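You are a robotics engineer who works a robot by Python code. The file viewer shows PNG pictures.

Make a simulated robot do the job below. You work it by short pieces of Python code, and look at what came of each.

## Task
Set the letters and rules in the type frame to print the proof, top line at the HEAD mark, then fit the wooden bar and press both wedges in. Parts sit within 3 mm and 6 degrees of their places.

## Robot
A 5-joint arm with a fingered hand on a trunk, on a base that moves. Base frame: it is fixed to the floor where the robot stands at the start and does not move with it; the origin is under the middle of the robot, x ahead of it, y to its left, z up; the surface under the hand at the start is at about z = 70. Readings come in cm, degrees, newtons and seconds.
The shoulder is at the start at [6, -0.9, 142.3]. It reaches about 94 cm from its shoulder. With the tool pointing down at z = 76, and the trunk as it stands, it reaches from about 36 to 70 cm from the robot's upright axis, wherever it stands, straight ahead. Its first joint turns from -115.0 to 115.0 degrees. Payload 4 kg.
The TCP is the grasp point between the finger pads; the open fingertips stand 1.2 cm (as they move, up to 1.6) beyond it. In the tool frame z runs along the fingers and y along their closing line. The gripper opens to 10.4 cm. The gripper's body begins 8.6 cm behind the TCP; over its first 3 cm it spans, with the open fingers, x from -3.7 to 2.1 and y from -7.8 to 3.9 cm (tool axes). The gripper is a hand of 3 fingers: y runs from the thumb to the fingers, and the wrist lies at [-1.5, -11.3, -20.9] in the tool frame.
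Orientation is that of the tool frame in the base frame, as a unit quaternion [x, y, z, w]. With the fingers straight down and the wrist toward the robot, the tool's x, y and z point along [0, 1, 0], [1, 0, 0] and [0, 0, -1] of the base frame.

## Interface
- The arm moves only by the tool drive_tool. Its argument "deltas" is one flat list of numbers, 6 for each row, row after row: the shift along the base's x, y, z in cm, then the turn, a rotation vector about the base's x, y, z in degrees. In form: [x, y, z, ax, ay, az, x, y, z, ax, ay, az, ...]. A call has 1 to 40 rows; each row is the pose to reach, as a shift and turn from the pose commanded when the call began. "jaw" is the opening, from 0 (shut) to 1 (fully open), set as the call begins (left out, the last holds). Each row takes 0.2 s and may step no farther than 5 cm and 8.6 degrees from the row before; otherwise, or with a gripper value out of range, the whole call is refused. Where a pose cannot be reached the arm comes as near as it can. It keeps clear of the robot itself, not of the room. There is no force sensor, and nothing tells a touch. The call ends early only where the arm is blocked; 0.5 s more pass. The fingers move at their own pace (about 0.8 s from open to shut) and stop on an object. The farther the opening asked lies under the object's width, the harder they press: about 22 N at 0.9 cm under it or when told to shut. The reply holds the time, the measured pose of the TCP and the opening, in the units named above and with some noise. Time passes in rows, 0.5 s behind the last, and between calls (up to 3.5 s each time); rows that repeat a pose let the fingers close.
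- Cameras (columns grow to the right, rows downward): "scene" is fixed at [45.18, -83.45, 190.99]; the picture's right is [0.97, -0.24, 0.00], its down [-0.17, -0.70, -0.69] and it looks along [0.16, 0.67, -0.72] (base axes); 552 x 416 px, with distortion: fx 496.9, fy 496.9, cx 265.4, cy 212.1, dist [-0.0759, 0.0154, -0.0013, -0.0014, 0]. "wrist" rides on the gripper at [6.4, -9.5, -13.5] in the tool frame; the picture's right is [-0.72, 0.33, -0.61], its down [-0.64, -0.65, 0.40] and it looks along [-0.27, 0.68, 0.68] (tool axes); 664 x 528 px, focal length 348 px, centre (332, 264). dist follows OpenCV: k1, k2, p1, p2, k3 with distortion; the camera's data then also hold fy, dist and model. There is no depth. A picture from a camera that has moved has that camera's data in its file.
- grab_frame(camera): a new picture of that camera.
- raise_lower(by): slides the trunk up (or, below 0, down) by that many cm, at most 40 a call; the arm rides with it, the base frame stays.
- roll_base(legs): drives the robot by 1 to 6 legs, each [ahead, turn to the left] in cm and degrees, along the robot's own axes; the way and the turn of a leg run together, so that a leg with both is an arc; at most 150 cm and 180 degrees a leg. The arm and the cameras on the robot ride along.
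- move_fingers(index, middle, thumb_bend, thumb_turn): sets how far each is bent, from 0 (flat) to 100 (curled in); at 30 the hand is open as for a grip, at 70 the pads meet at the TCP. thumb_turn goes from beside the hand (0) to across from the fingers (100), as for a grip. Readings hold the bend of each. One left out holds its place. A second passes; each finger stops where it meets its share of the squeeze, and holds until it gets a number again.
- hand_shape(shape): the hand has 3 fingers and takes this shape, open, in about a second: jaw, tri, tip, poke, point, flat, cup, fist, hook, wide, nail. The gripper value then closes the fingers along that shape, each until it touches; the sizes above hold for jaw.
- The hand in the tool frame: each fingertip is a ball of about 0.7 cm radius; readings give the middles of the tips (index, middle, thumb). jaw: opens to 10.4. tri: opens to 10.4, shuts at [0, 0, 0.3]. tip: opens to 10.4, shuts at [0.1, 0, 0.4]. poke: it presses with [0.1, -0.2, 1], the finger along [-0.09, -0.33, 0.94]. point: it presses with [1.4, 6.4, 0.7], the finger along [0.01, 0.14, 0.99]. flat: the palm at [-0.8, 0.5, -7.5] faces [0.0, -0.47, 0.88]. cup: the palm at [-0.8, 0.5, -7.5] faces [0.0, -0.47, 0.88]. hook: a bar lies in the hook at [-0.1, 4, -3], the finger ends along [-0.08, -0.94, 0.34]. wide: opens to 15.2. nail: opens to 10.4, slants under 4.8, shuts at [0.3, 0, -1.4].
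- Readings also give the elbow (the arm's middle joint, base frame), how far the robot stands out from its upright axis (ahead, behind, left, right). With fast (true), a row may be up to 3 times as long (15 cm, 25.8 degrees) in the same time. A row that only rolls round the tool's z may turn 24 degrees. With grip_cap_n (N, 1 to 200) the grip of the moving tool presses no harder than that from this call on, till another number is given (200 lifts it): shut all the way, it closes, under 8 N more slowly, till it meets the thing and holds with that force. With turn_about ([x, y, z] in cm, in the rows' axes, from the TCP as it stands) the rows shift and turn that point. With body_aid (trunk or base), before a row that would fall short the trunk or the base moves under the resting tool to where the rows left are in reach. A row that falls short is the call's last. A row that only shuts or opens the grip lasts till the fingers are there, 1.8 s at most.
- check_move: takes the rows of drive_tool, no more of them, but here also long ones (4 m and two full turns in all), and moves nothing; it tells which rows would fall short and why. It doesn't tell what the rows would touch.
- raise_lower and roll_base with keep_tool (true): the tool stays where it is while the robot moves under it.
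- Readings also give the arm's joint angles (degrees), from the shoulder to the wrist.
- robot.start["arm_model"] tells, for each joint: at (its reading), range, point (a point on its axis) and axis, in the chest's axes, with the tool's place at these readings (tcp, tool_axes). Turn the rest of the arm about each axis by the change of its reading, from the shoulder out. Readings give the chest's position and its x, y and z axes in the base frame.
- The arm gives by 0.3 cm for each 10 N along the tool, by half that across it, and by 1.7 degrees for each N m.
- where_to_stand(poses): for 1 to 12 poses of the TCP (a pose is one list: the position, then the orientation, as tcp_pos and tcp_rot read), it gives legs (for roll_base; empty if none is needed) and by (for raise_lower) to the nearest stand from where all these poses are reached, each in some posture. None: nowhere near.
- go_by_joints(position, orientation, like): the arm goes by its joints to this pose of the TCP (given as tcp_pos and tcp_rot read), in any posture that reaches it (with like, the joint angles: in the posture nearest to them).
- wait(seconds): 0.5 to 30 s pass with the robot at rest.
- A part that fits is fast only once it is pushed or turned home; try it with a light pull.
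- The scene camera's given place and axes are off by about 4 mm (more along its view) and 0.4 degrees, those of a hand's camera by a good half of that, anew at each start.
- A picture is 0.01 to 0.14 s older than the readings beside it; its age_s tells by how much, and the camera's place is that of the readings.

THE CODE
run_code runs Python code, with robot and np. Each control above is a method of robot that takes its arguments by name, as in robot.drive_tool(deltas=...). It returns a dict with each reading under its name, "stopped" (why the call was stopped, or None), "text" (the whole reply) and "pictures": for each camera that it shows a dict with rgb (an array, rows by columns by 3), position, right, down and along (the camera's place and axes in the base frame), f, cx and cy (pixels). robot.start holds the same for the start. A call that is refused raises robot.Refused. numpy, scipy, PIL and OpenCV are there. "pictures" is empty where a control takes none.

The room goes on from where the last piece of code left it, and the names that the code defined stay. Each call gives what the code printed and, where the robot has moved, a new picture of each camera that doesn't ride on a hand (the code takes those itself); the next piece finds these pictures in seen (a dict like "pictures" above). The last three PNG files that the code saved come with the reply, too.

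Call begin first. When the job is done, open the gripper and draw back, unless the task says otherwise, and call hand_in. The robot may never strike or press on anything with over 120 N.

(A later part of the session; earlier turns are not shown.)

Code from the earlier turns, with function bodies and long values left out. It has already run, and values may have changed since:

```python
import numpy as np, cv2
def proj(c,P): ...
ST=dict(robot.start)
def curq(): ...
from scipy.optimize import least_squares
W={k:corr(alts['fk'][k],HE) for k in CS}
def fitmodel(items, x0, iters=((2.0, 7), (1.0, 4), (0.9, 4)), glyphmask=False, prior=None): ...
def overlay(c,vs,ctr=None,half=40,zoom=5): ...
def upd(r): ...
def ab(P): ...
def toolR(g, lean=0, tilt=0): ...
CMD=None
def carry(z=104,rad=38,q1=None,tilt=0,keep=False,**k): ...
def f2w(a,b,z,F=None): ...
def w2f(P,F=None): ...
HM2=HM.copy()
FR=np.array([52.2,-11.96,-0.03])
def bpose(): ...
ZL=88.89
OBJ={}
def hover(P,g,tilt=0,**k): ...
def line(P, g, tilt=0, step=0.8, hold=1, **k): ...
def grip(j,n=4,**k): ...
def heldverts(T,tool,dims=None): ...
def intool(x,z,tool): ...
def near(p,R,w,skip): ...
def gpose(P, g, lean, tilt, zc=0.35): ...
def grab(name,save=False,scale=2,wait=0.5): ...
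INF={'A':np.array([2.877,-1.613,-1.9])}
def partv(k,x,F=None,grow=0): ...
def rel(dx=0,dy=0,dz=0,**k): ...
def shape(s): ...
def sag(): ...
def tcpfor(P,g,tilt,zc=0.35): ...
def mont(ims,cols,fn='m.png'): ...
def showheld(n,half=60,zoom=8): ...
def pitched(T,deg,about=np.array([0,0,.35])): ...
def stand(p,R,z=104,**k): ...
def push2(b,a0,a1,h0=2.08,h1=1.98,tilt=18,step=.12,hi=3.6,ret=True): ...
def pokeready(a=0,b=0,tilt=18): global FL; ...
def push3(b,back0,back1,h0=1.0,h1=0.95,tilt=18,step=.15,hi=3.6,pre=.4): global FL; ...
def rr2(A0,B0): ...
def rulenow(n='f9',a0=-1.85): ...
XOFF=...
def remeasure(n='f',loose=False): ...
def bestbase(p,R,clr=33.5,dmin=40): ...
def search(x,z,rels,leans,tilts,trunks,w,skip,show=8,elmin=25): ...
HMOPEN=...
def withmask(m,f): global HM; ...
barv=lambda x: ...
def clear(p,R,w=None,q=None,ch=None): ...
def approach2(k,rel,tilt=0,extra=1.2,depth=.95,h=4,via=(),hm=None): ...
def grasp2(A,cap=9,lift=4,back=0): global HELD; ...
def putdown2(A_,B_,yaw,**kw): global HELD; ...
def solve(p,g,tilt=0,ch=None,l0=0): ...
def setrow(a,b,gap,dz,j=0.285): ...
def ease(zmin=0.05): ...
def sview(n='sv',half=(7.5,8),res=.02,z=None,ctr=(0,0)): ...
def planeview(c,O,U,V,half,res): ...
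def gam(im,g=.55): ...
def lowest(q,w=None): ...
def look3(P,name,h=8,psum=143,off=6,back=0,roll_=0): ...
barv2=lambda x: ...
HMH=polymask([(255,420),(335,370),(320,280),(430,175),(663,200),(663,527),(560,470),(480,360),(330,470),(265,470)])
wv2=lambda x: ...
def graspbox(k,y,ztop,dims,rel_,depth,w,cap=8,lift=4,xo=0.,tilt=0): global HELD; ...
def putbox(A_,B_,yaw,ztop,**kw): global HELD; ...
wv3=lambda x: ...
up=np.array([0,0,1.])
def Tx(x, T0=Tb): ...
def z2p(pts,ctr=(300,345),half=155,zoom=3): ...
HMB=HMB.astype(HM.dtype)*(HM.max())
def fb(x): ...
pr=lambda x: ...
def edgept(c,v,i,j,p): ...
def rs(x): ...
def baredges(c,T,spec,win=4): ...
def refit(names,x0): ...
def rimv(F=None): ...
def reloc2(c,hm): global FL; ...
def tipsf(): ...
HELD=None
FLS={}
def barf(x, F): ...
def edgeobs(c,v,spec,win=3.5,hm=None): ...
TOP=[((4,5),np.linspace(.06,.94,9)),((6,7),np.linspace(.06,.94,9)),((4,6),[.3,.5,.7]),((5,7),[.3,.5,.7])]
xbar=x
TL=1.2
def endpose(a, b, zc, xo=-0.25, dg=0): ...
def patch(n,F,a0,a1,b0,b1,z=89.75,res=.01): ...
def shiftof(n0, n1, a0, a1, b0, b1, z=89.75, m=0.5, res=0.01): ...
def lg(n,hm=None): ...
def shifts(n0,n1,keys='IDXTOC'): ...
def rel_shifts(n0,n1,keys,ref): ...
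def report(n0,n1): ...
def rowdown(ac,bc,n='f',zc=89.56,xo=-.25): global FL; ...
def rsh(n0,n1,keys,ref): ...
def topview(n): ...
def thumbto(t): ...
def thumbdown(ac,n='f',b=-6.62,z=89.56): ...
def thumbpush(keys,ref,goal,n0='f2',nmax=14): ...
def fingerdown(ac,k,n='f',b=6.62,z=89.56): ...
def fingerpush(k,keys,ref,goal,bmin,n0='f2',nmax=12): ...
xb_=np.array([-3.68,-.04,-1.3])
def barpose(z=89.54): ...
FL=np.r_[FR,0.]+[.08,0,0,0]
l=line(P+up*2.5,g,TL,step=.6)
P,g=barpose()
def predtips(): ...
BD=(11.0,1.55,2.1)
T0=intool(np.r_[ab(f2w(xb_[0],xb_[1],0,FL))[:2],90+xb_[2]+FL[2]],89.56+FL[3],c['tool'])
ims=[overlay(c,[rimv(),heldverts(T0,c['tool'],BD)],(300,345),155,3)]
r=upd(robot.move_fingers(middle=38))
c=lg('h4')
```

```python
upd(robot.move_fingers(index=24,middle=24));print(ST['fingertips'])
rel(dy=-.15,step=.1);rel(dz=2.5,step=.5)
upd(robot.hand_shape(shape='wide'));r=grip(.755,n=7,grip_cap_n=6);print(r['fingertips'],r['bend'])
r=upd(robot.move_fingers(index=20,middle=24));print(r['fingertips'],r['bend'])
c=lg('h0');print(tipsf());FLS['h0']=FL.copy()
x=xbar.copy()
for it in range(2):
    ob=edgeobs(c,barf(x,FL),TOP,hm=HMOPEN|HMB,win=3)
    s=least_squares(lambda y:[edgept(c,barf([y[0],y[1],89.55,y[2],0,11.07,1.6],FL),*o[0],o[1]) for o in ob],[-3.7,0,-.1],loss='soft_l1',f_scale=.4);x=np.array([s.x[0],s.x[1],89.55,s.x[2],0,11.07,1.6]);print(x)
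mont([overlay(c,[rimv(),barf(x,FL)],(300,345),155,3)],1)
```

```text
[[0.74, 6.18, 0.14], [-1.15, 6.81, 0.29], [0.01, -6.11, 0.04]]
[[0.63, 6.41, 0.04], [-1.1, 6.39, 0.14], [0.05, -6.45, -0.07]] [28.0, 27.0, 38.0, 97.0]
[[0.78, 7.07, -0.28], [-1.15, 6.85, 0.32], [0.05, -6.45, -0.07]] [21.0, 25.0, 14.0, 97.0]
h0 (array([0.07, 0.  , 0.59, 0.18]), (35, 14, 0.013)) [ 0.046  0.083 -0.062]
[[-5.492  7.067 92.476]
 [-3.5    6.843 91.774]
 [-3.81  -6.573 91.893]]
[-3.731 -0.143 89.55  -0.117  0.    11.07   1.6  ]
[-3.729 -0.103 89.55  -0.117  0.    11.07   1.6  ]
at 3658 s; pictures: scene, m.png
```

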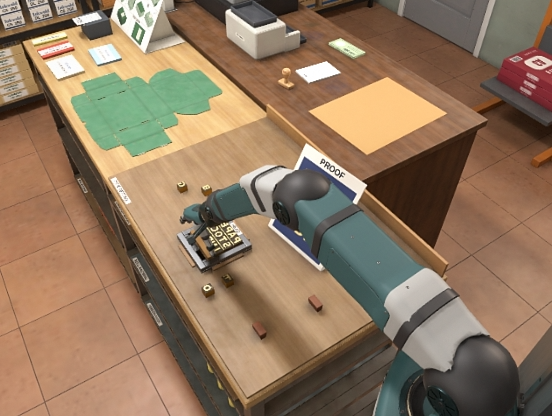

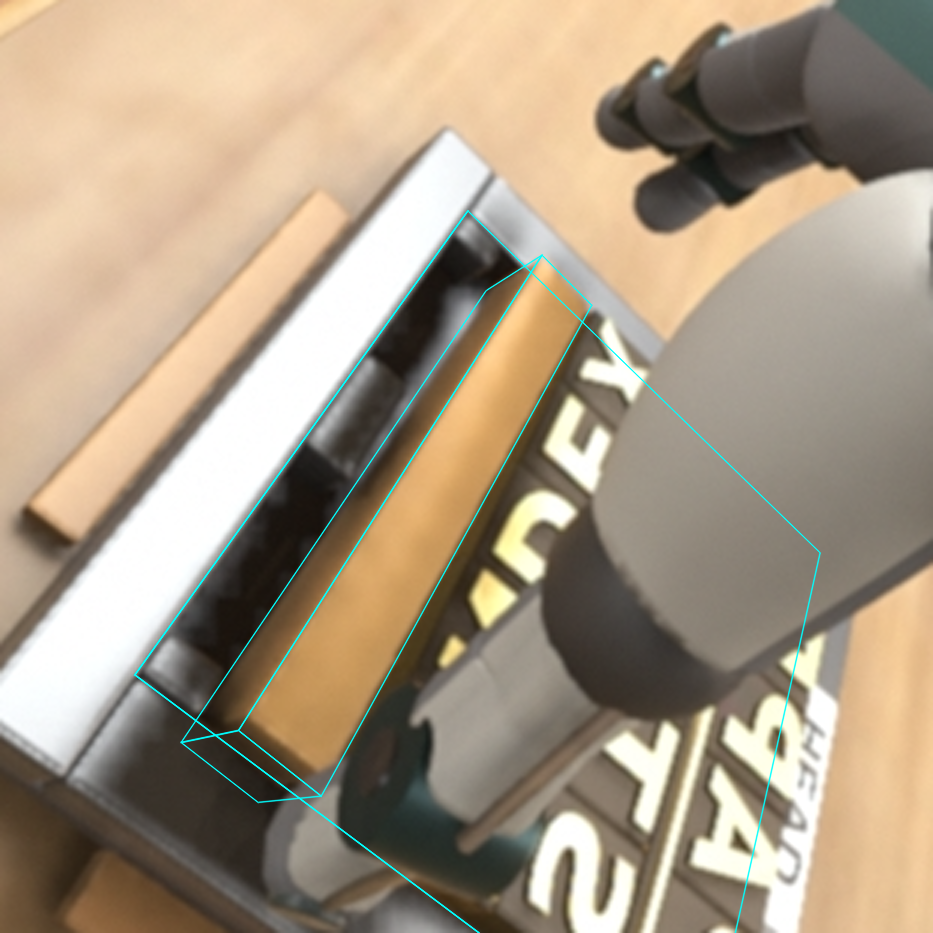

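```python
TL2=2.3;xb_=np.array([-3.70,0.0,-1.25]);tth=np.array([.02,-6.45,-.1]);tmi=np.array([-1.12,5.95,.42])
def barpose(z=89.52,bt=-6.32):
    g=90+xb_[2]+5.2+FL[2];q,l,e=solve(f2w(xb_[0],0,z,FL),g,TL2);R=toolR(g,l,TL2)
    return ab(f2w(xb_[0]-.13,bt,z+FL[3],FL)-R@tth),g
def predtips():
    p,R=CMD;return np.array([w2f(p+R@np.array(t),FL)-[0,0,FL[3]] for t in(tmi,tth)])
FL[3]=0.03
P,g=barpose();line(P+up*.9,g,TL2,step=.3);c=lg('h1');print(predtips())
FL[3]=np.clip(FL[3],-.05,.08)
P,g=barpose();line(P,g,TL2,step=.12);c=lg('h2');print(predtips())
T0=intool(np.r_[ab(f2w(xb_[0],xb_[1],0,FL))[:2],90+xb_[2]+FL[2]],89.56+FL[3],c['tool']);print(T0[0])
mont([overlay(c,[rimv(),heldverts(T0,c['tool'],BD)],(300,345),155,3)],1)
```

```text
h1 (array([0.13, 0.07, 0.39, 0.01]), (27, 9, 0.01)) [ 0.011 -0.008 -0.007]
[[-3.635  6.062 90.438]
 [-3.874 -6.399 90.437]]
h2 (array([ 0.1 , -0.08,  0.22,  0.09]), (26, 8, 0.007)) [0.064 0.196 0.047]
[[-3.536  6.282 89.441]
 [-3.781 -6.179 89.442]]
[-0.507 -0.293  0.039]
at 3663 s; pictures: scene, m.png
```

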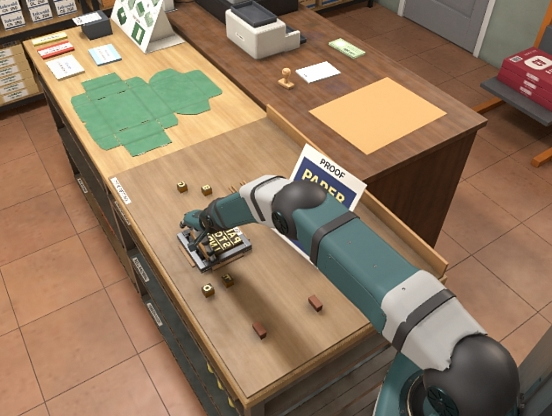

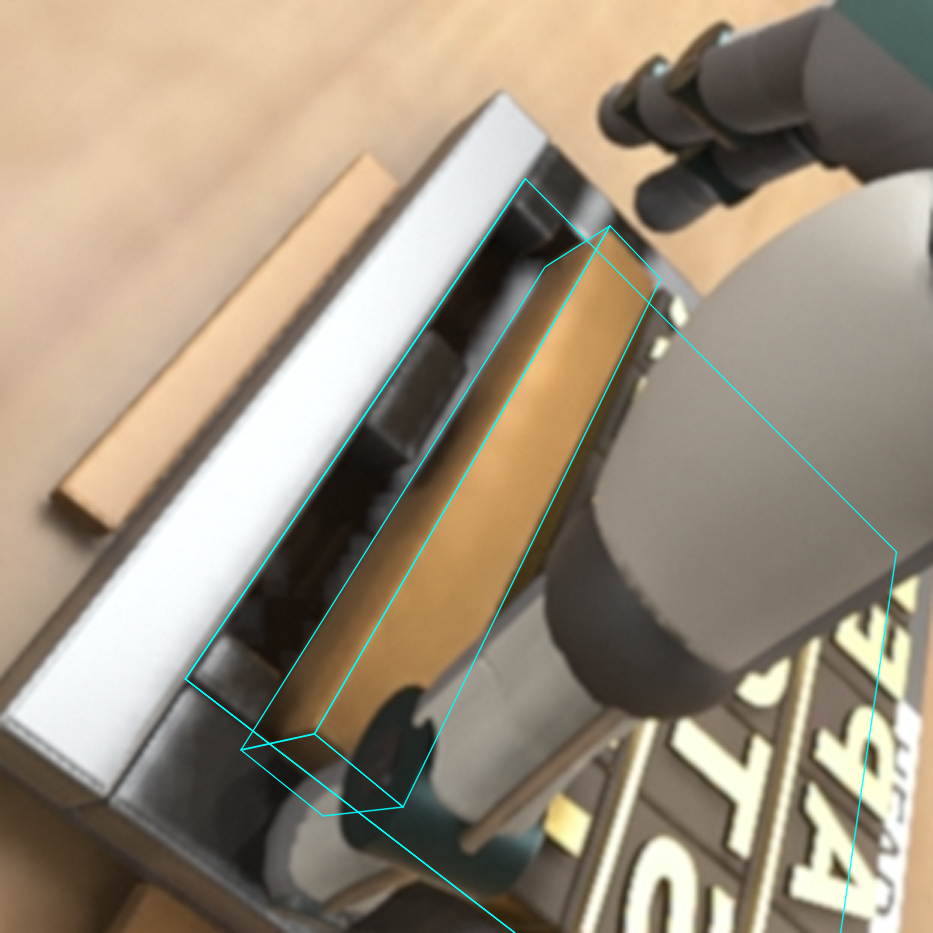

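```python
r=upd(robot.move_fingers(middle=40));r=upd(robot.wait(seconds=1));print(ST['fingertips'],ST['bend']);c=lg('h4');print(tipsf())
ims=[overlay(c,[rimv(),heldverts(T0,c['tool'],BD)],(300,345),155,3)]
rel(dz=.6,step=.1);c=lg('h5');print(ST['fingertips'])
ims.append(overlay(c,[rimv(),heldverts(T0,c['tool'],BD)],(300,345),155,3));mont(ims,2)
```

```text
[[0.82, 7.28, -0.38], [-1.12, 5.85, 0.52], [0.05, -6.45, -0.07]] [19.0, 30.0, 15.0, 97.0]
h4 (array([ 0.1 , -0.11,  0.22, -0.05]), (26, 8, 0.011)) [0.063 0.217 0.077]
[[-5.582  7.465 90.402]
 [-3.529  6.217 89.482]
 [-3.812 -6.149 89.556]]
h5 (array([ 0.08, -0.09,  0.24,  0.1 ]), (30, 8, 0.01)) [ 0.065  0.161 -0.018]
[[0.82, 7.28, -0.38], [-1.11, 5.65, 0.66], [0.05, -6.45, -0.07]]
at 3668 s; pictures: scene, m.png
```

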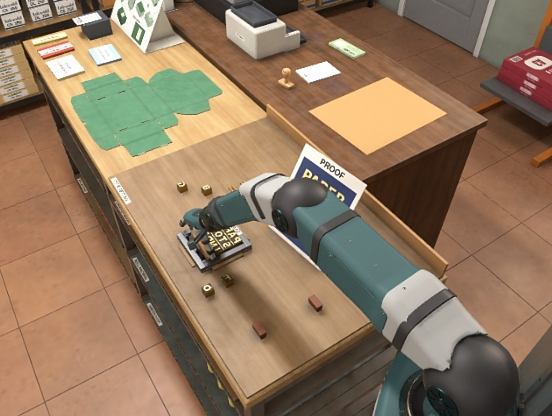

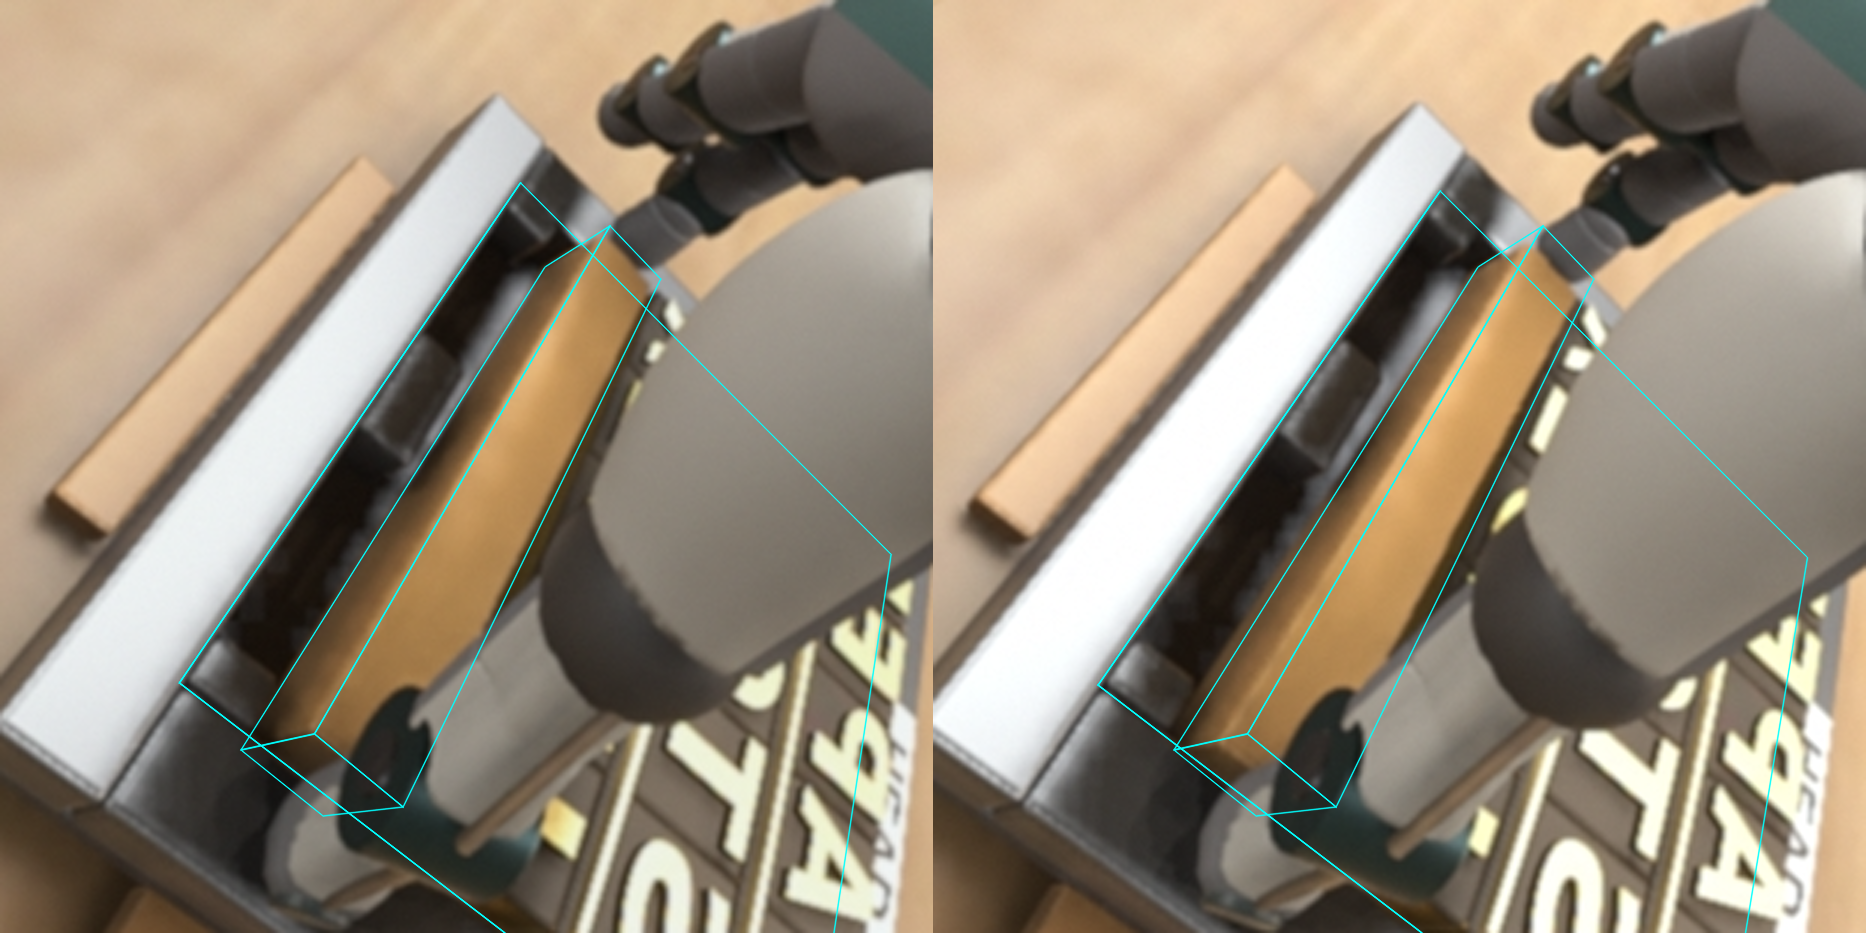

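```python
upd(robot.move_fingers(middle=24));rel(dy=-.25,step=.08);rel(dz=-.6,step=.1);c=lg('h2');print(predtips())
for i in range(3):
    rel(dz=-.09,step=.05);c=lg('h2');print(predtips()[1],ST['fingertips'][2])
t=predtips()[1];rel(dy=-6.2-t[1],step=.05);c=lg('h3');print(predtips())
mont([overlay(c,[rimv(),partv('BAR',xb_)],(300,345),155,3)],1)
```

```text
h2 (array([0.25, 0.  , 0.33, 0.06]), (30, 6, 0.004)) [-0.18   0.118  0.079]
[[-3.685  5.954 89.477]
 [-3.925 -6.507 89.476]]
h2 (array([ 0.1 , -0.03,  0.41,  0.06]), (26, 7, 0.006)) [0.073 0.15  0.076]
[-3.783 -6.472 89.382] [0.05, -6.45, -0.07]
h2 (array([ 0.08, -0.03,  0.43,  0.02]), (26, 6, 0.01)) [0.074 0.118 0.085]
[-3.758 -6.469 89.333] [0.05, -6.45, -0.07]
h2 (array([ 0.05, -0.04,  0.48,  0.05]), (26, 7, 0.01)) [0.075 0.094 0.061]
[-3.731 -6.456 89.215] [-0.09, -6.61, -0.09]
h3 (array([0.04, 0.08, 0.52, 0.06]), (26, 7, 0.008)) [0.065 0.049 0.09 ]
[[-3.473  6.152 89.204]
 [-3.713 -6.309 89.201]]
at 3678 s; pictures: scene, m.png
```

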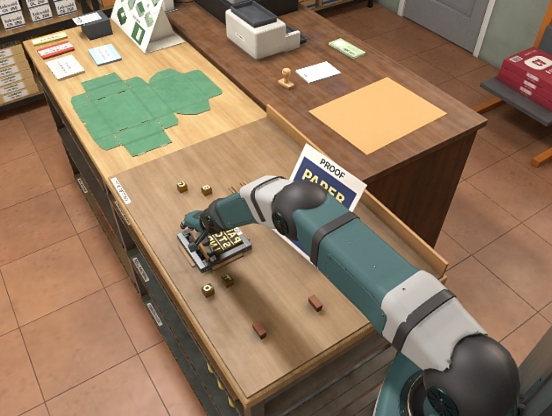

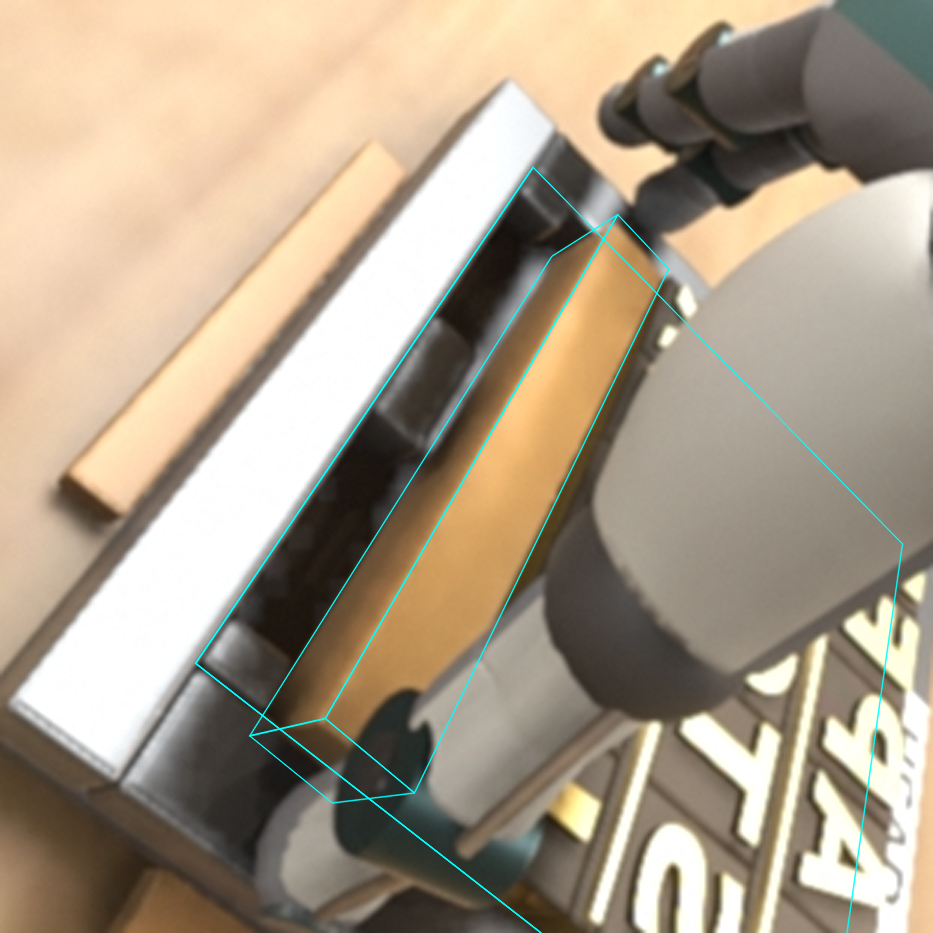

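```python
rel(dy=.08,dz=.09,step=.05,grip_cap_n=12);c=lg('h3');print(predtips(),ST['fingertips'])
r=upd(robot.move_fingers(middle=42));r=upd(robot.wait(seconds=1));print(ST['fingertips'],ST['bend']);c=lg('h4');print(tipsf())
xb_=np.array([-3.70,-.06,-1.25]);T0=intool(np.r_[ab(f2w(xb_[0],xb_[1],0,FL))[:2],90+xb_[2]+FL[2]],89.54+FL[3],c['tool']);print(T0[0])
ims=[overlay(c,[rimv(),heldverts(T0,c['tool'],BD)],(300,345),155,3)]
rel(dz=.7,step=.1);c=lg('h5');print(ST['fingertips'])
ims.append(overlay(c,[rimv(),heldverts(T0,c['tool'],BD)],(300,345),155,3));mont(ims,2)
```

```text
h3 (array([0.11, 0.05, 0.56, 0.08]), (26, 6, 0.009)) [0.06  0.049 0.008]
[[-3.546  6.262 89.282]
 [-3.783 -6.199 89.277]] [[0.7, 6.93, -0.32], [-1.09, 6.88, 0.26], [-0.04, -6.74, -0.21]]
[[0.7, 6.93, -0.32], [-1.21, 5.9, 0.41], [-0.05, -6.58, -0.07]] [21.0, 30.0, 16.0, 97.0]
h4 (array([ 0.14, -0.08,  0.61, -0.23]), (26, 8, 0.011)) [0.058 0.214 0.206]
[[-5.48   7.398 90.298]
 [-3.472  6.348 89.595]
 [-3.733 -6.192 89.548]]
[-0.522 -0.472  0.194]
h5 (array([ 0.12, -0.02,  0.62,  0.09]), (30, 8, 0.01)) [0.064 0.111 0.083]
[[0.7, 7.12, -0.29], [-1.24, 5.31, 0.64], [0.05, -6.5, -0.09]]
at 3684 s; pictures: scene, m.png
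```

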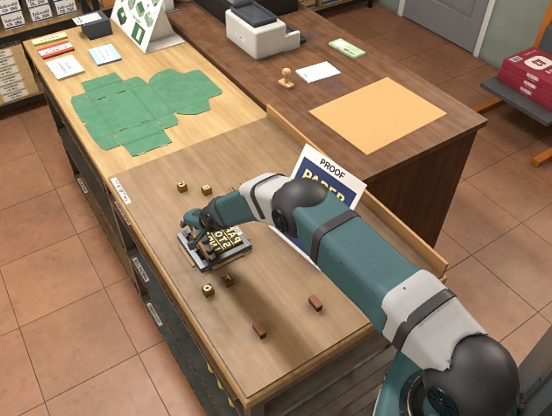

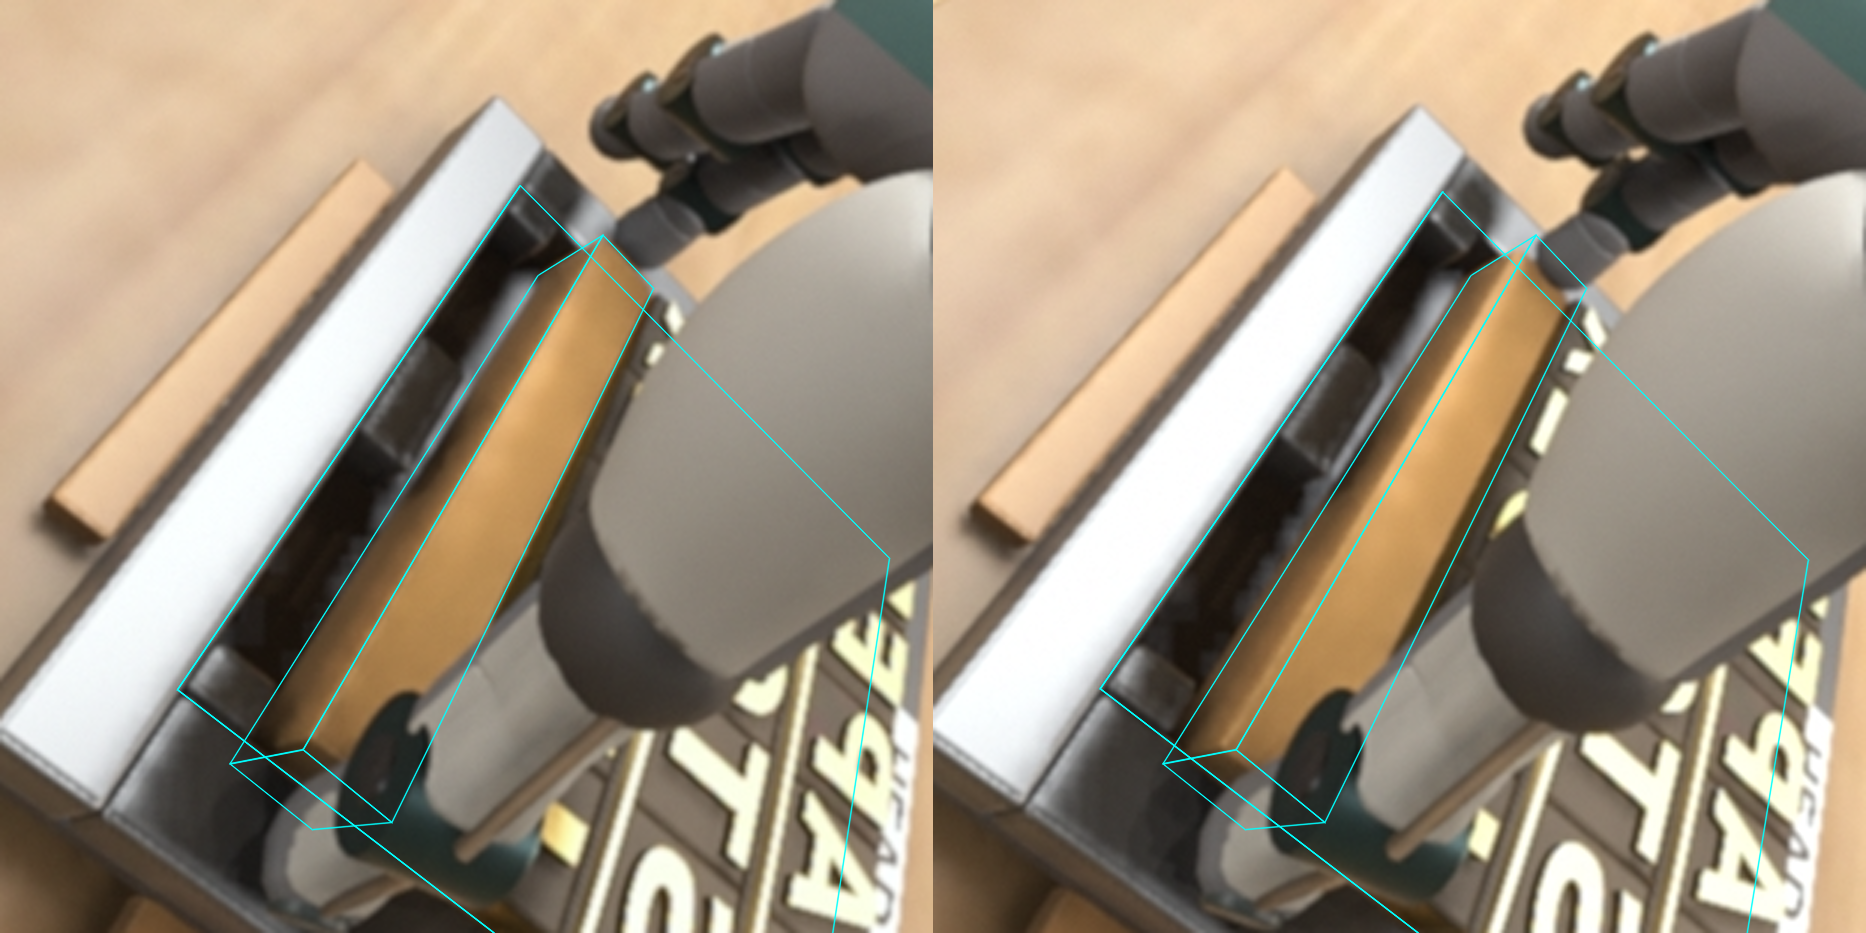

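```python
upd(robot.move_fingers(middle=22));rel(dy=-.3,dz=.3,step=.1);rel(dz=2.5,step=.5)
upd(robot.hand_shape(shape='wide'));topview('v8')
x=xbar.copy();c=W['v8']
def fitbar(n,x0=(-3.7,0,-.1)):
    c=W[n];F=FLS[n];y=np.array(x0,float)
    for it in range(3):
        mk=lambda y:barf([y[0],y[1],89.54,y[2],0,11.03,1.6],F)
        ob=edgeobs(c,mk(y),TOP,hm=HMOPEN,win=3 if it==0 else 2)
        y=least_squares(lambda y:[edgept(c,mk(y),*o[0],o[1]) for o in ob],y,loss='soft_l1',f_scale=.4).x
    return np.array([y[0],y[1],y[2]*10])
print(fitbar('v3'),fitbar('v8'))
```

```text
v8 [ 50.008 -19.203 112.435] 6.5
(array([-0.05, -0.04,  0.05, -0.13]), (35, 35, 0.014))
da
 [[-0.16 -0.14 -0.13 -0.15 -0.18]
 [-0.19 -0.19 -0.19 -0.2  -0.21]
 [-0.22 -0.22 -0.21 -0.22 -0.23]] 
db
 [[0.08 0.08 0.08 0.14 0.14]
 [0.07 0.08 0.09 0.09 0.1 ]
 [0.02 0.04 0.04 0.04 0.04]]
rules [[-0.16, 0.04, 0.9], [-0.17, -0.02, 0.77], [-0.19, -0.0, 0.91], [-0.21, -0.02, 0.86]]
lug [ 0.01 -0.    0.99] bar [ 0.03 -0.    0.98] [-0.   -0.03  0.96]
[-3.701 -0.048 -1.212] [-3.716 -0.086 -1.255]
at 3694 s; pictures: scene, m.png
```

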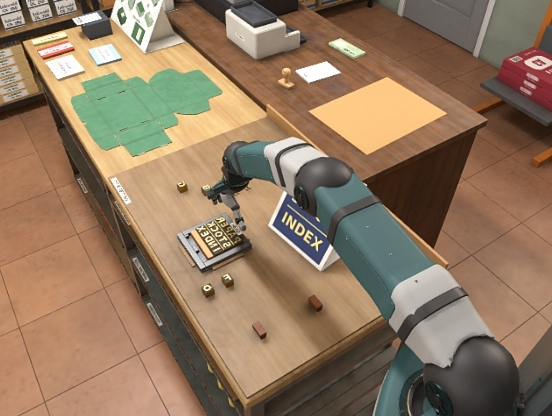

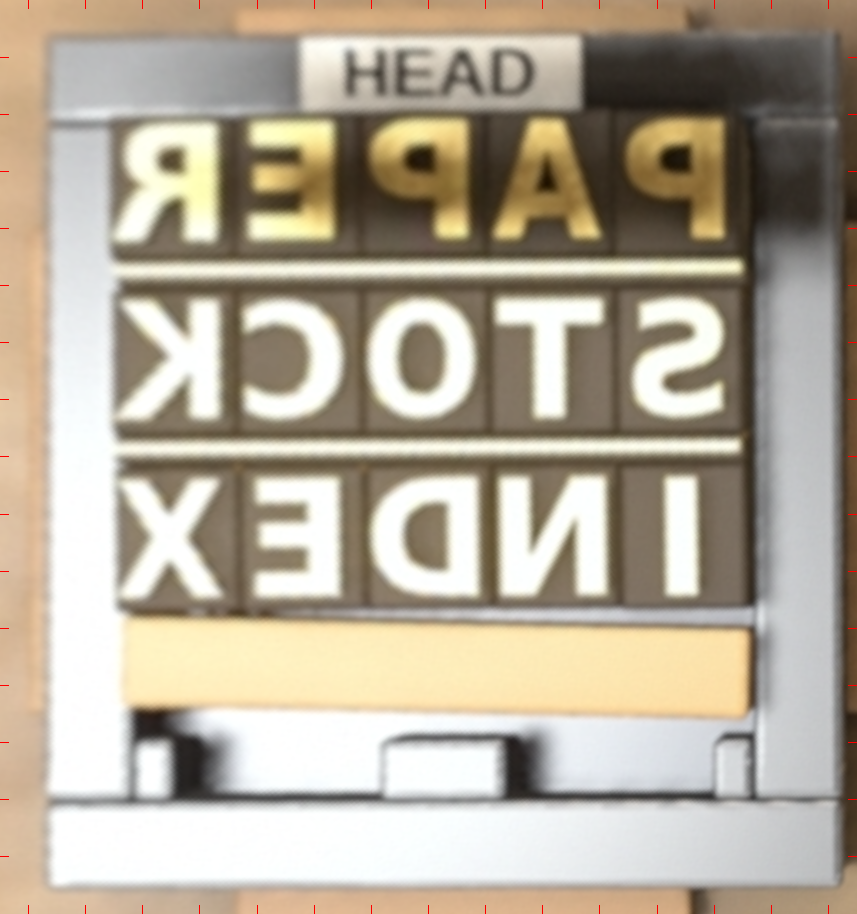

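```python
carry(104,52);shape('jaw');shape('tip');r=grip(.44,n=7,grip_cap_n=200);print(r['fingertips'],r['bend'])
FL=np.r_[FR,0.]+[.08,0,0,0];INF['BAR']=np.array([-3.71,-.08,-1.25])
tt=np.array(ST['fingertips'])[[0,2]]
def pockpose(a,z,dg=0,tl=0):
    g=90+FL[2]+dg;q,l,e=solve(f2w(a,0,z,FL),g,tl);R=toolR(g,l,tl);return ab(f2w(a,0,z+FL[3],FL)-R@tt.mean(0)),g
P,g=pockpose(-5.3,88.4);hover(P+up*8,g,0);l=line(P+up*3,g,0,step=.8);c=lg('k0',HMH|HM2);print(l);print(tipsf())
def balls(c,im,ctr,half,zoom):
    p,R=c['tool']
    for t in ST['fingertips']:
        Pw=p+R@np.array(t);px=(proj(c,Pw[None])[0]-np.array(ctr)+half+.5)*zoom-.5;rr=.7*c['f']/((Pw-c['position'])@c['along'])*zoom
        cv2.circle(im,tuple(int(v) for v in px),int(rr),(255,0,0),1,cv2.LINE_AA)
    return im
mont([balls(c,overlay(c,[rimv(),partv('BAR',INF['BAR'])],(300,345),155,3),(300,345),155,3)],1)
```

```text
jaw [[0.52, 5.87, 0.24], [-1.09, 5.97, 0.4], [0.04, -5.82, 0.1]] [30.0, 30.0, 34.0, 97.0]
tip [[-0.03, 5.82, 0.17], [-0.86, -0.33, -4.72], [0.04, -5.82, 0.1]] [31.0, 93.0, 34.0, 97.0]
[[-0.01, 3.05, 0.44], [-0.88, -0.42, -4.69], [-0.09, -3.13, 0.25]] [52.0, 93.0, 53.0, 100.0]
k0 (array([ 0.05,  0.1 ,  0.4 , -0.05]), (24, 6, 0.004)) [ 0.067 -0.096 -0.008]
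2.7467470781631844
[[-5.291  3.024 91.359]
 [-4.2   -0.453 96.441]
 [-5.245 -3.156 91.545]]
at 3713 s; pictures: scene, m.png
```

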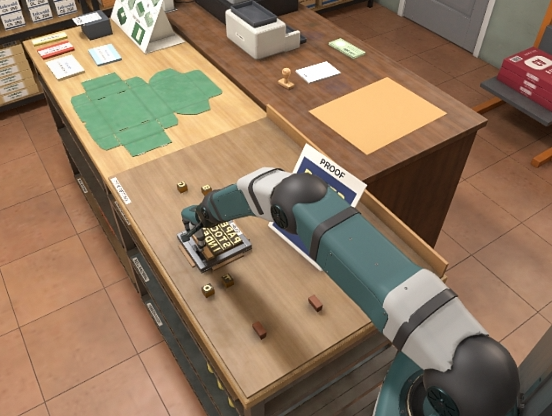

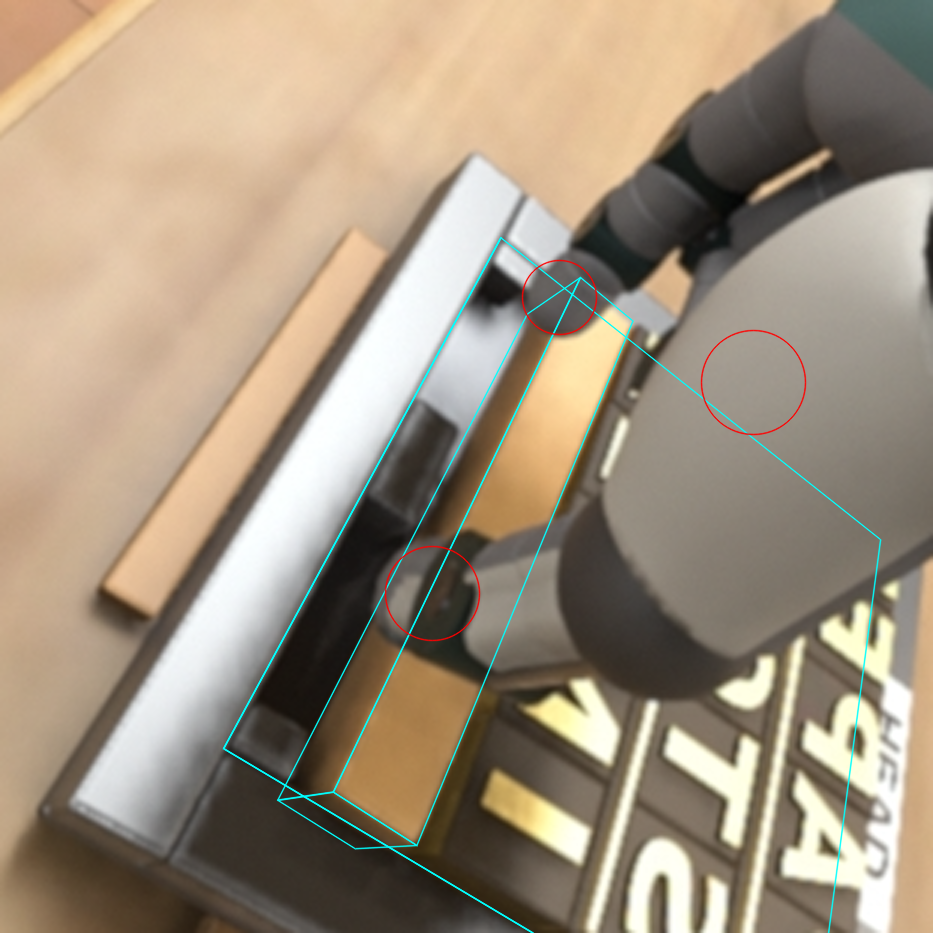

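```python
rel(dz=5,step=1.2)
p,R_=gpose(np.r_[ab(f2w(-5.25,0,0,FR))[:2],88.4],90,0,0);print(stand(p,R_,dmax=63),bpose())
FL=np.r_[FR,0.];tt=np.array([[0,3.05,.42],[0,-3.13,.27]])
P,g=pockpose(-5.3,88.5);hover(P+up*9,g,0);l=line(P+up*3,g,0,step=.8);c=lg('k0',HMH|HM2);print(l);print(tipsf())
P,g=pockpose(-5.3,88.5);l=line(P+up*1.8,g,0,step=.4);c=lg('k1',HMH|HM2);print(tipsf())
mont([balls(c,overlay(c,[rimv(),partv('BAR',INF['BAR'])],(300,345),155,3),(300,345),155,3)],1)
```

```text
(np.float64(-0.24269538022590395), np.float64(61.52478788564015)) [ 52.737 -89.272 132.211]
k0 (array([ 0.25, -0.01,  0.38,  0.11]), (33, 7, 0.008)) [-0.216 -0.001  0.013]
0.26063656003495533
[[-5.523  3.139 91.294]
 [-4.653 -0.337 96.42 ]
 [-5.484 -3.042 91.483]]
k1 (array([ 0.24, -0.03,  0.42,  0.07]), (32, 7, 0.009)) [-0.169 -0.072 -0.07 ]
[[-5.271  3.108 90.243]
 [-4.417 -0.363 95.376]
 [-5.196 -3.072 90.434]]
at 3743 s; pictures: scene, m.png
```

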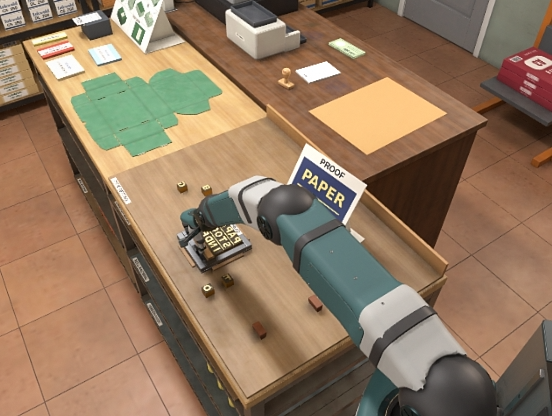

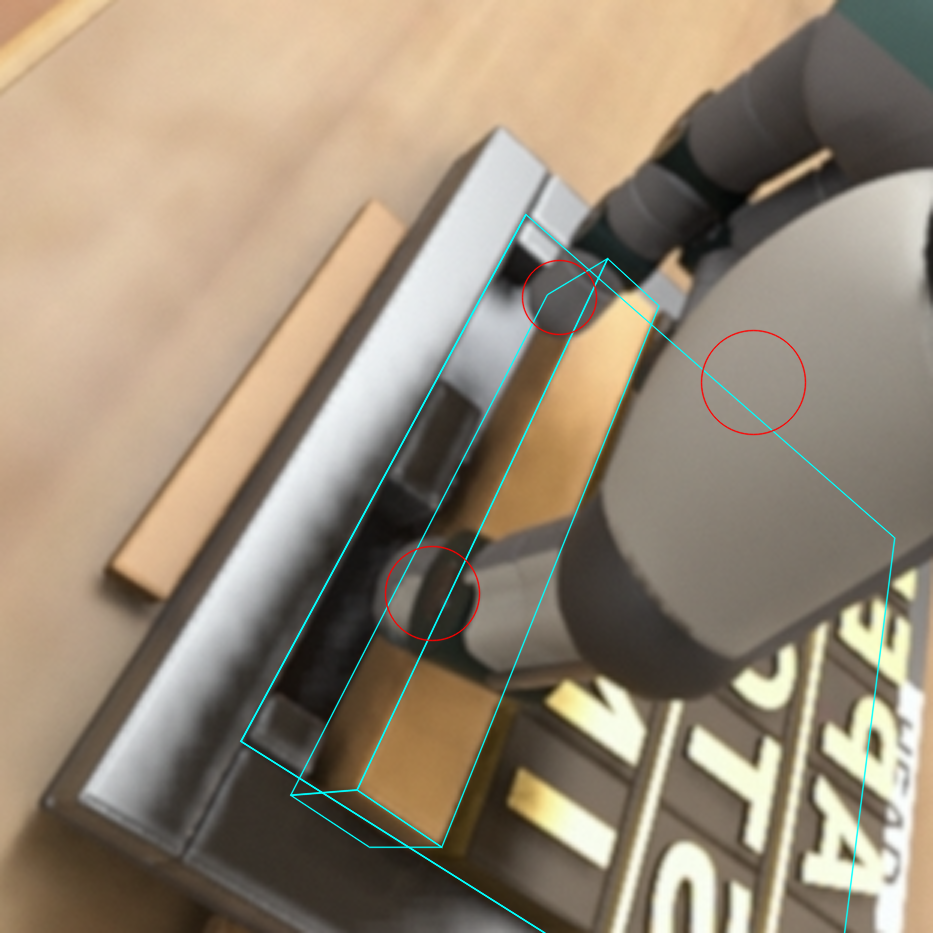

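```python
HT=HMH|HM2
def ttf():
    p,R=CMD;return np.array([w2f(p+R@t,FL)-[0,0,FL[3]] for t in tt])
for z in (89.9,89.55,89.2,88.85,88.5):
    t=ttf().mean(0);rel(dx=np.clip(-5.32-t[0],-.1,.1)*.7,dz=z-t[2],step=.12);c=lg('k2',HT);print(np.round(ttf(),2).tolist(),ST['fingertips'][0],ST['fingertips'][2])
    if sag()[2]>.25:break
mont([balls(c,overlay(c,[rimv(),partv('BAR',INF['BAR'])],(300,345),155,3),(300,345),155,3)],1)
```

```text
k2 (array([ 0.15,  0.08,  0.39, -0.05]), (21, 6, 0.004)) [-0.016 -0.095  0.055]
[[-5.22, 3.0, 89.95], [-5.22, -3.18, 90.1]] [-0.01, 3.05, 0.44] [-0.09, -3.13, 0.25]
k2 (array([ 0.19,  0.07,  0.36, -0.04]), (20, 5, 0.004)) [-0.081 -0.07   0.112]
[[-5.33, 3.01, 89.46], [-5.33, -3.17, 89.61]] [-0.01, 3.05, 0.44] [-0.09, -3.13, 0.25]
k2 (array([ 0.2 ,  0.06,  0.37, -0.04]), (20, 5, 0.004)) [-0.082 -0.093  0.045]
[[-5.33, 3.01, 89.13], [-5.33, -3.17, 89.28]] [-0.01, 3.05, 0.44] [-0.09, -3.13, 0.25]
k2 (array([ 0.16,  0.04,  0.37, -0.01]), (19, 5, 0.003)) [-0.09  -0.114 -0.035]
[[-5.28, 3.04, 88.74], [-5.28, -3.14, 88.89]] [-0.01, 3.05, 0.44] [-0.09, -3.13, 0.25]
k2 (array([0.13, 0.02, 0.37, 0.04]), (19, 4, 0.002)) [ 0.062 -0.024 -0.006]
[[-5.28, 3.06, 88.37], [-5.28, -3.12, 88.52]] [-0.01, 3.05, 0.44] [-0.09, -3.13, 0.25]
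at 3750 s; pictures: scene, m.png
```

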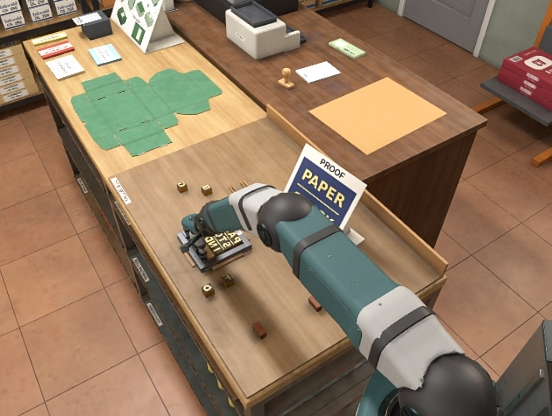

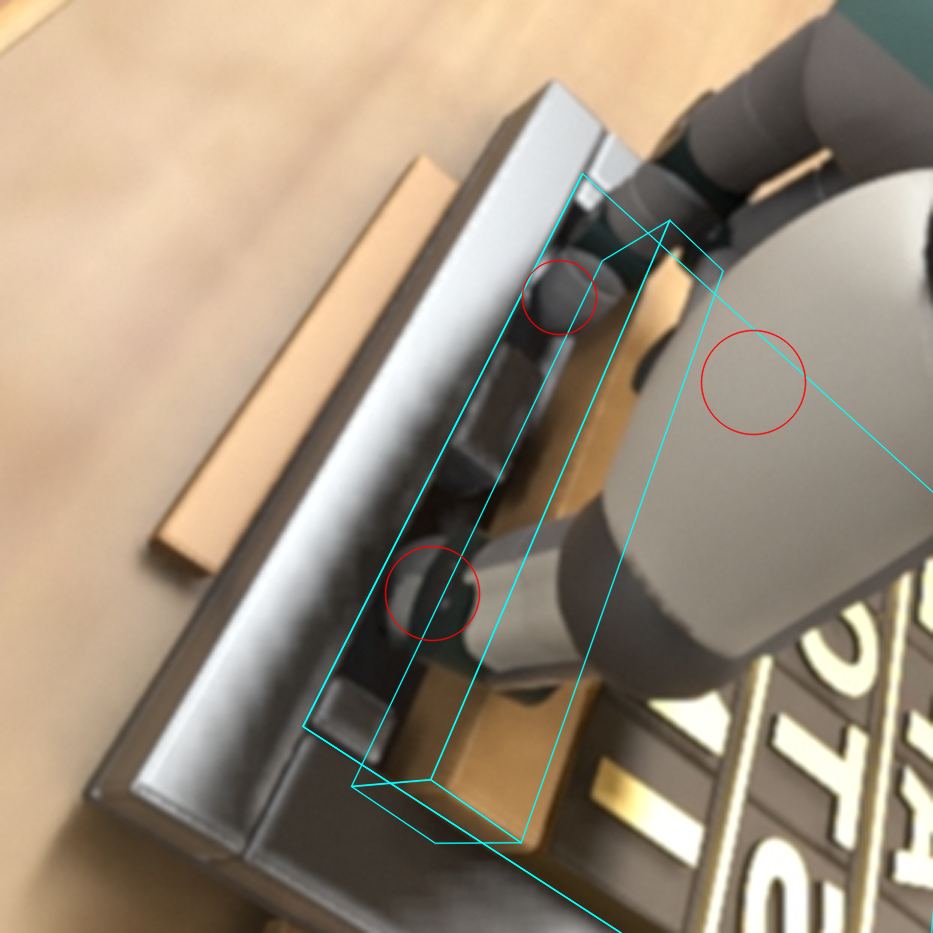

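```python
rel(dx=-.04,dz=2,step=.25);topview('v9');print(fitbar('v9',(-3.6,-.05,0)))
```

```text
v9 [ 49.564 -19.241 112.435] 7.4
(array([ 0.12,  0.04, -0.15, -0.05]), (36, 35, 0.022))
da
 [[-0.19 -0.18 -0.17 -0.2  -0.22]
 [-0.21 -0.22 -0.22 -0.23 -0.23]
 [-0.24 -0.23 -0.22 -0.23 -0.24]] 
db
 [[ 0.07  0.07  0.07  0.13  0.14]
 [ 0.05  0.07  0.07  0.08  0.09]
 [-0.    0.02  0.02  0.03  0.04]]
rules [[-0.19, 0.03, 0.89], [-0.2, -0.02, 0.77], [-0.5, -0.06, 0.9], [-0.23, -0.02, 0.84]]
lug [-0.01 -0.01  0.96] bar [ 0.07 -0.02  0.96] [ 0.3  -0.04  0.86]
[-3.535 -0.107  0.238]
at 3763 s; pictures: scene, m.png
```

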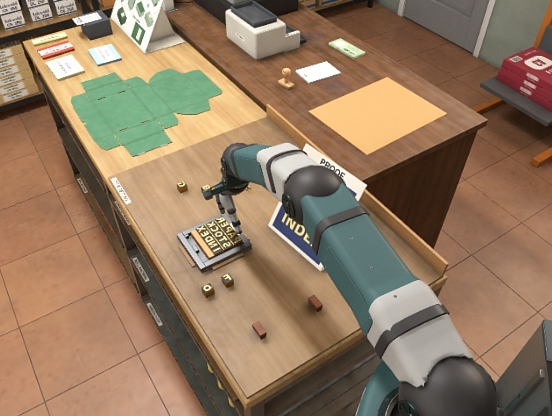

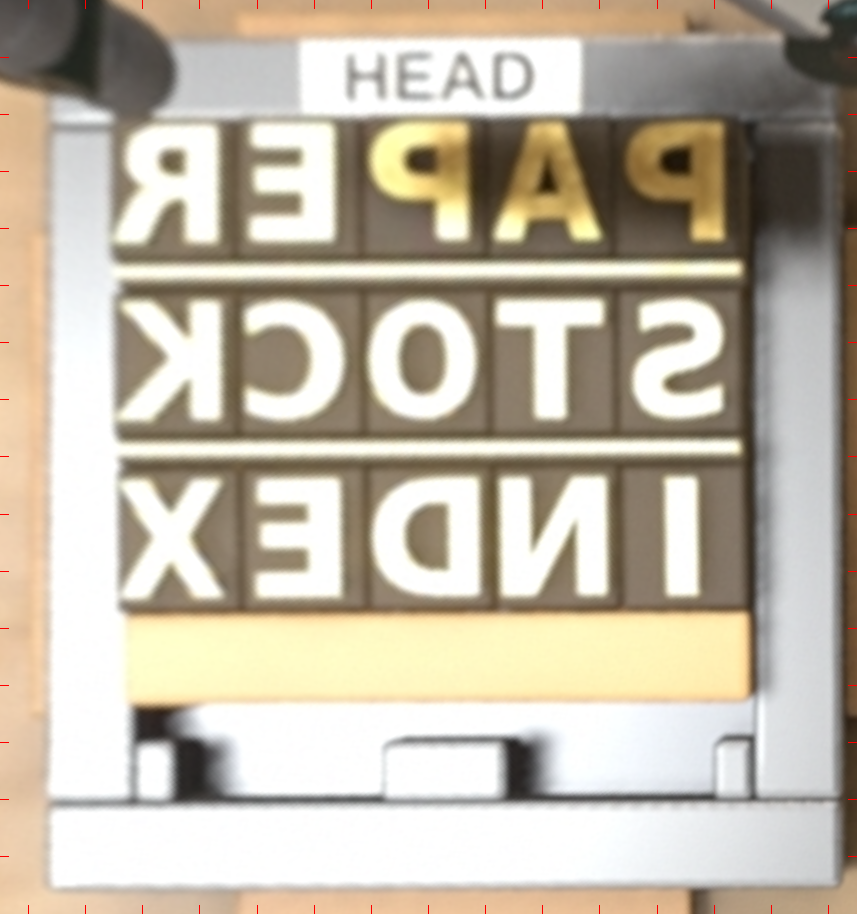

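```python
INF['BAR']=np.array([-3.53,-.1,.2]);WD=(3.5,1.72,2.15)
def pickwedge(k):
    x=OBJ[k];y=[x[0],x[1],x[3]*10];p,R_=gpose([y[0],y[1],88.4],y[2],0,0)
    carry(104,47);print(near(p,R_,4.8,k),stand(p,R_),bpose())
    hover([y[0],y[1],101],y[2],0,jaw=.48);l=hover(tcpfor([y[0],y[1],ZL+5.5],y[2],0),y[2],0);c=grab('ap');print(l,curq())
    x3,e=withmask(HM2,lambda:fitmodel([(c,wv3)],[x[0],x[1],x[3]],iters=((2.2,8),(1.5,5),(1,4))));print(x3,e)
    return x3,overlay(c,[wv3(x3)],None,75,5)
print(OBJ['W1'],OBJ['W2'],XOFF)
x3,im=pickwedge('W2');mont([im],1)
```

```text
[ 63.5  -43.    88.98   9.     3.5    1.72   1.15] [ 48.   -42.    88.95   9.     3.5    1.72   1.15] 0
going higher
{} (np.float64(0.21781152085641708), np.float64(41.608528207891744)) [  46.773 -100.399   65.145]
-0.13253136570389074 [-24.7  53.2 112.9 -23.   -0.4]
[ 47.956 -42.072   9.094] 16.045271696645848
at 3786 s; pictures: scene, m.png
```

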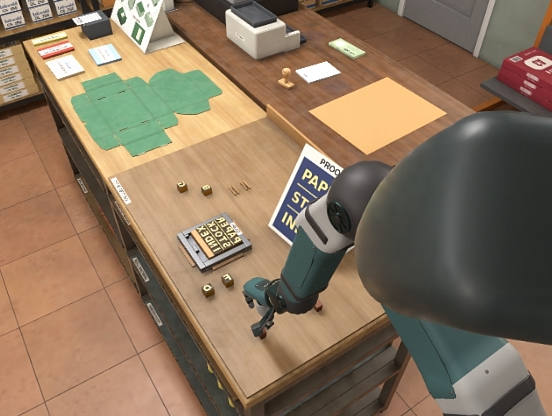

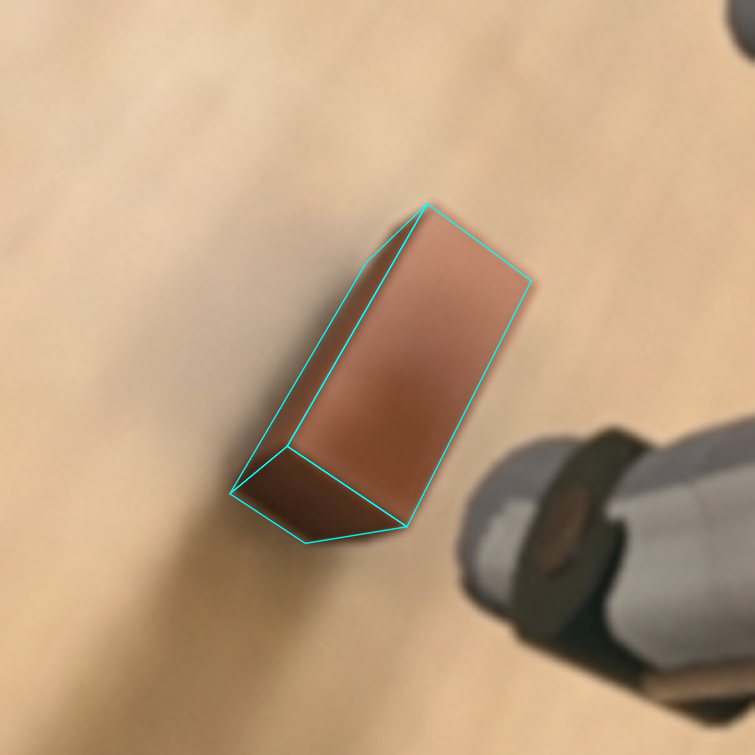

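```python
ims=graspbox('W2',[x3[0],x3[1],x3[2]*10],88.97,WD,0,.5,.48,cap=8);print(HELD['T'])
mont(ims,3)
```

```text
sag [-0.042 -0.055  0.056]
sag [-0.042 -0.023 -0.059]
lean -0.7 width 3.23 3.23 [[0.0, 2.37, 0.33], [-0.87, -0.34, -5.84], [-0.03, -2.3, 0.27]]
(array([-0.006, -0.   , -0.15 ]), array([[ 0.   ,  1.   , -0.013],
       [ 1.   , -0.   , -0.   ],
       [ 0.   , -0.013, -1.   ]]))
at 3797 s; pictures: scene, m.png
```

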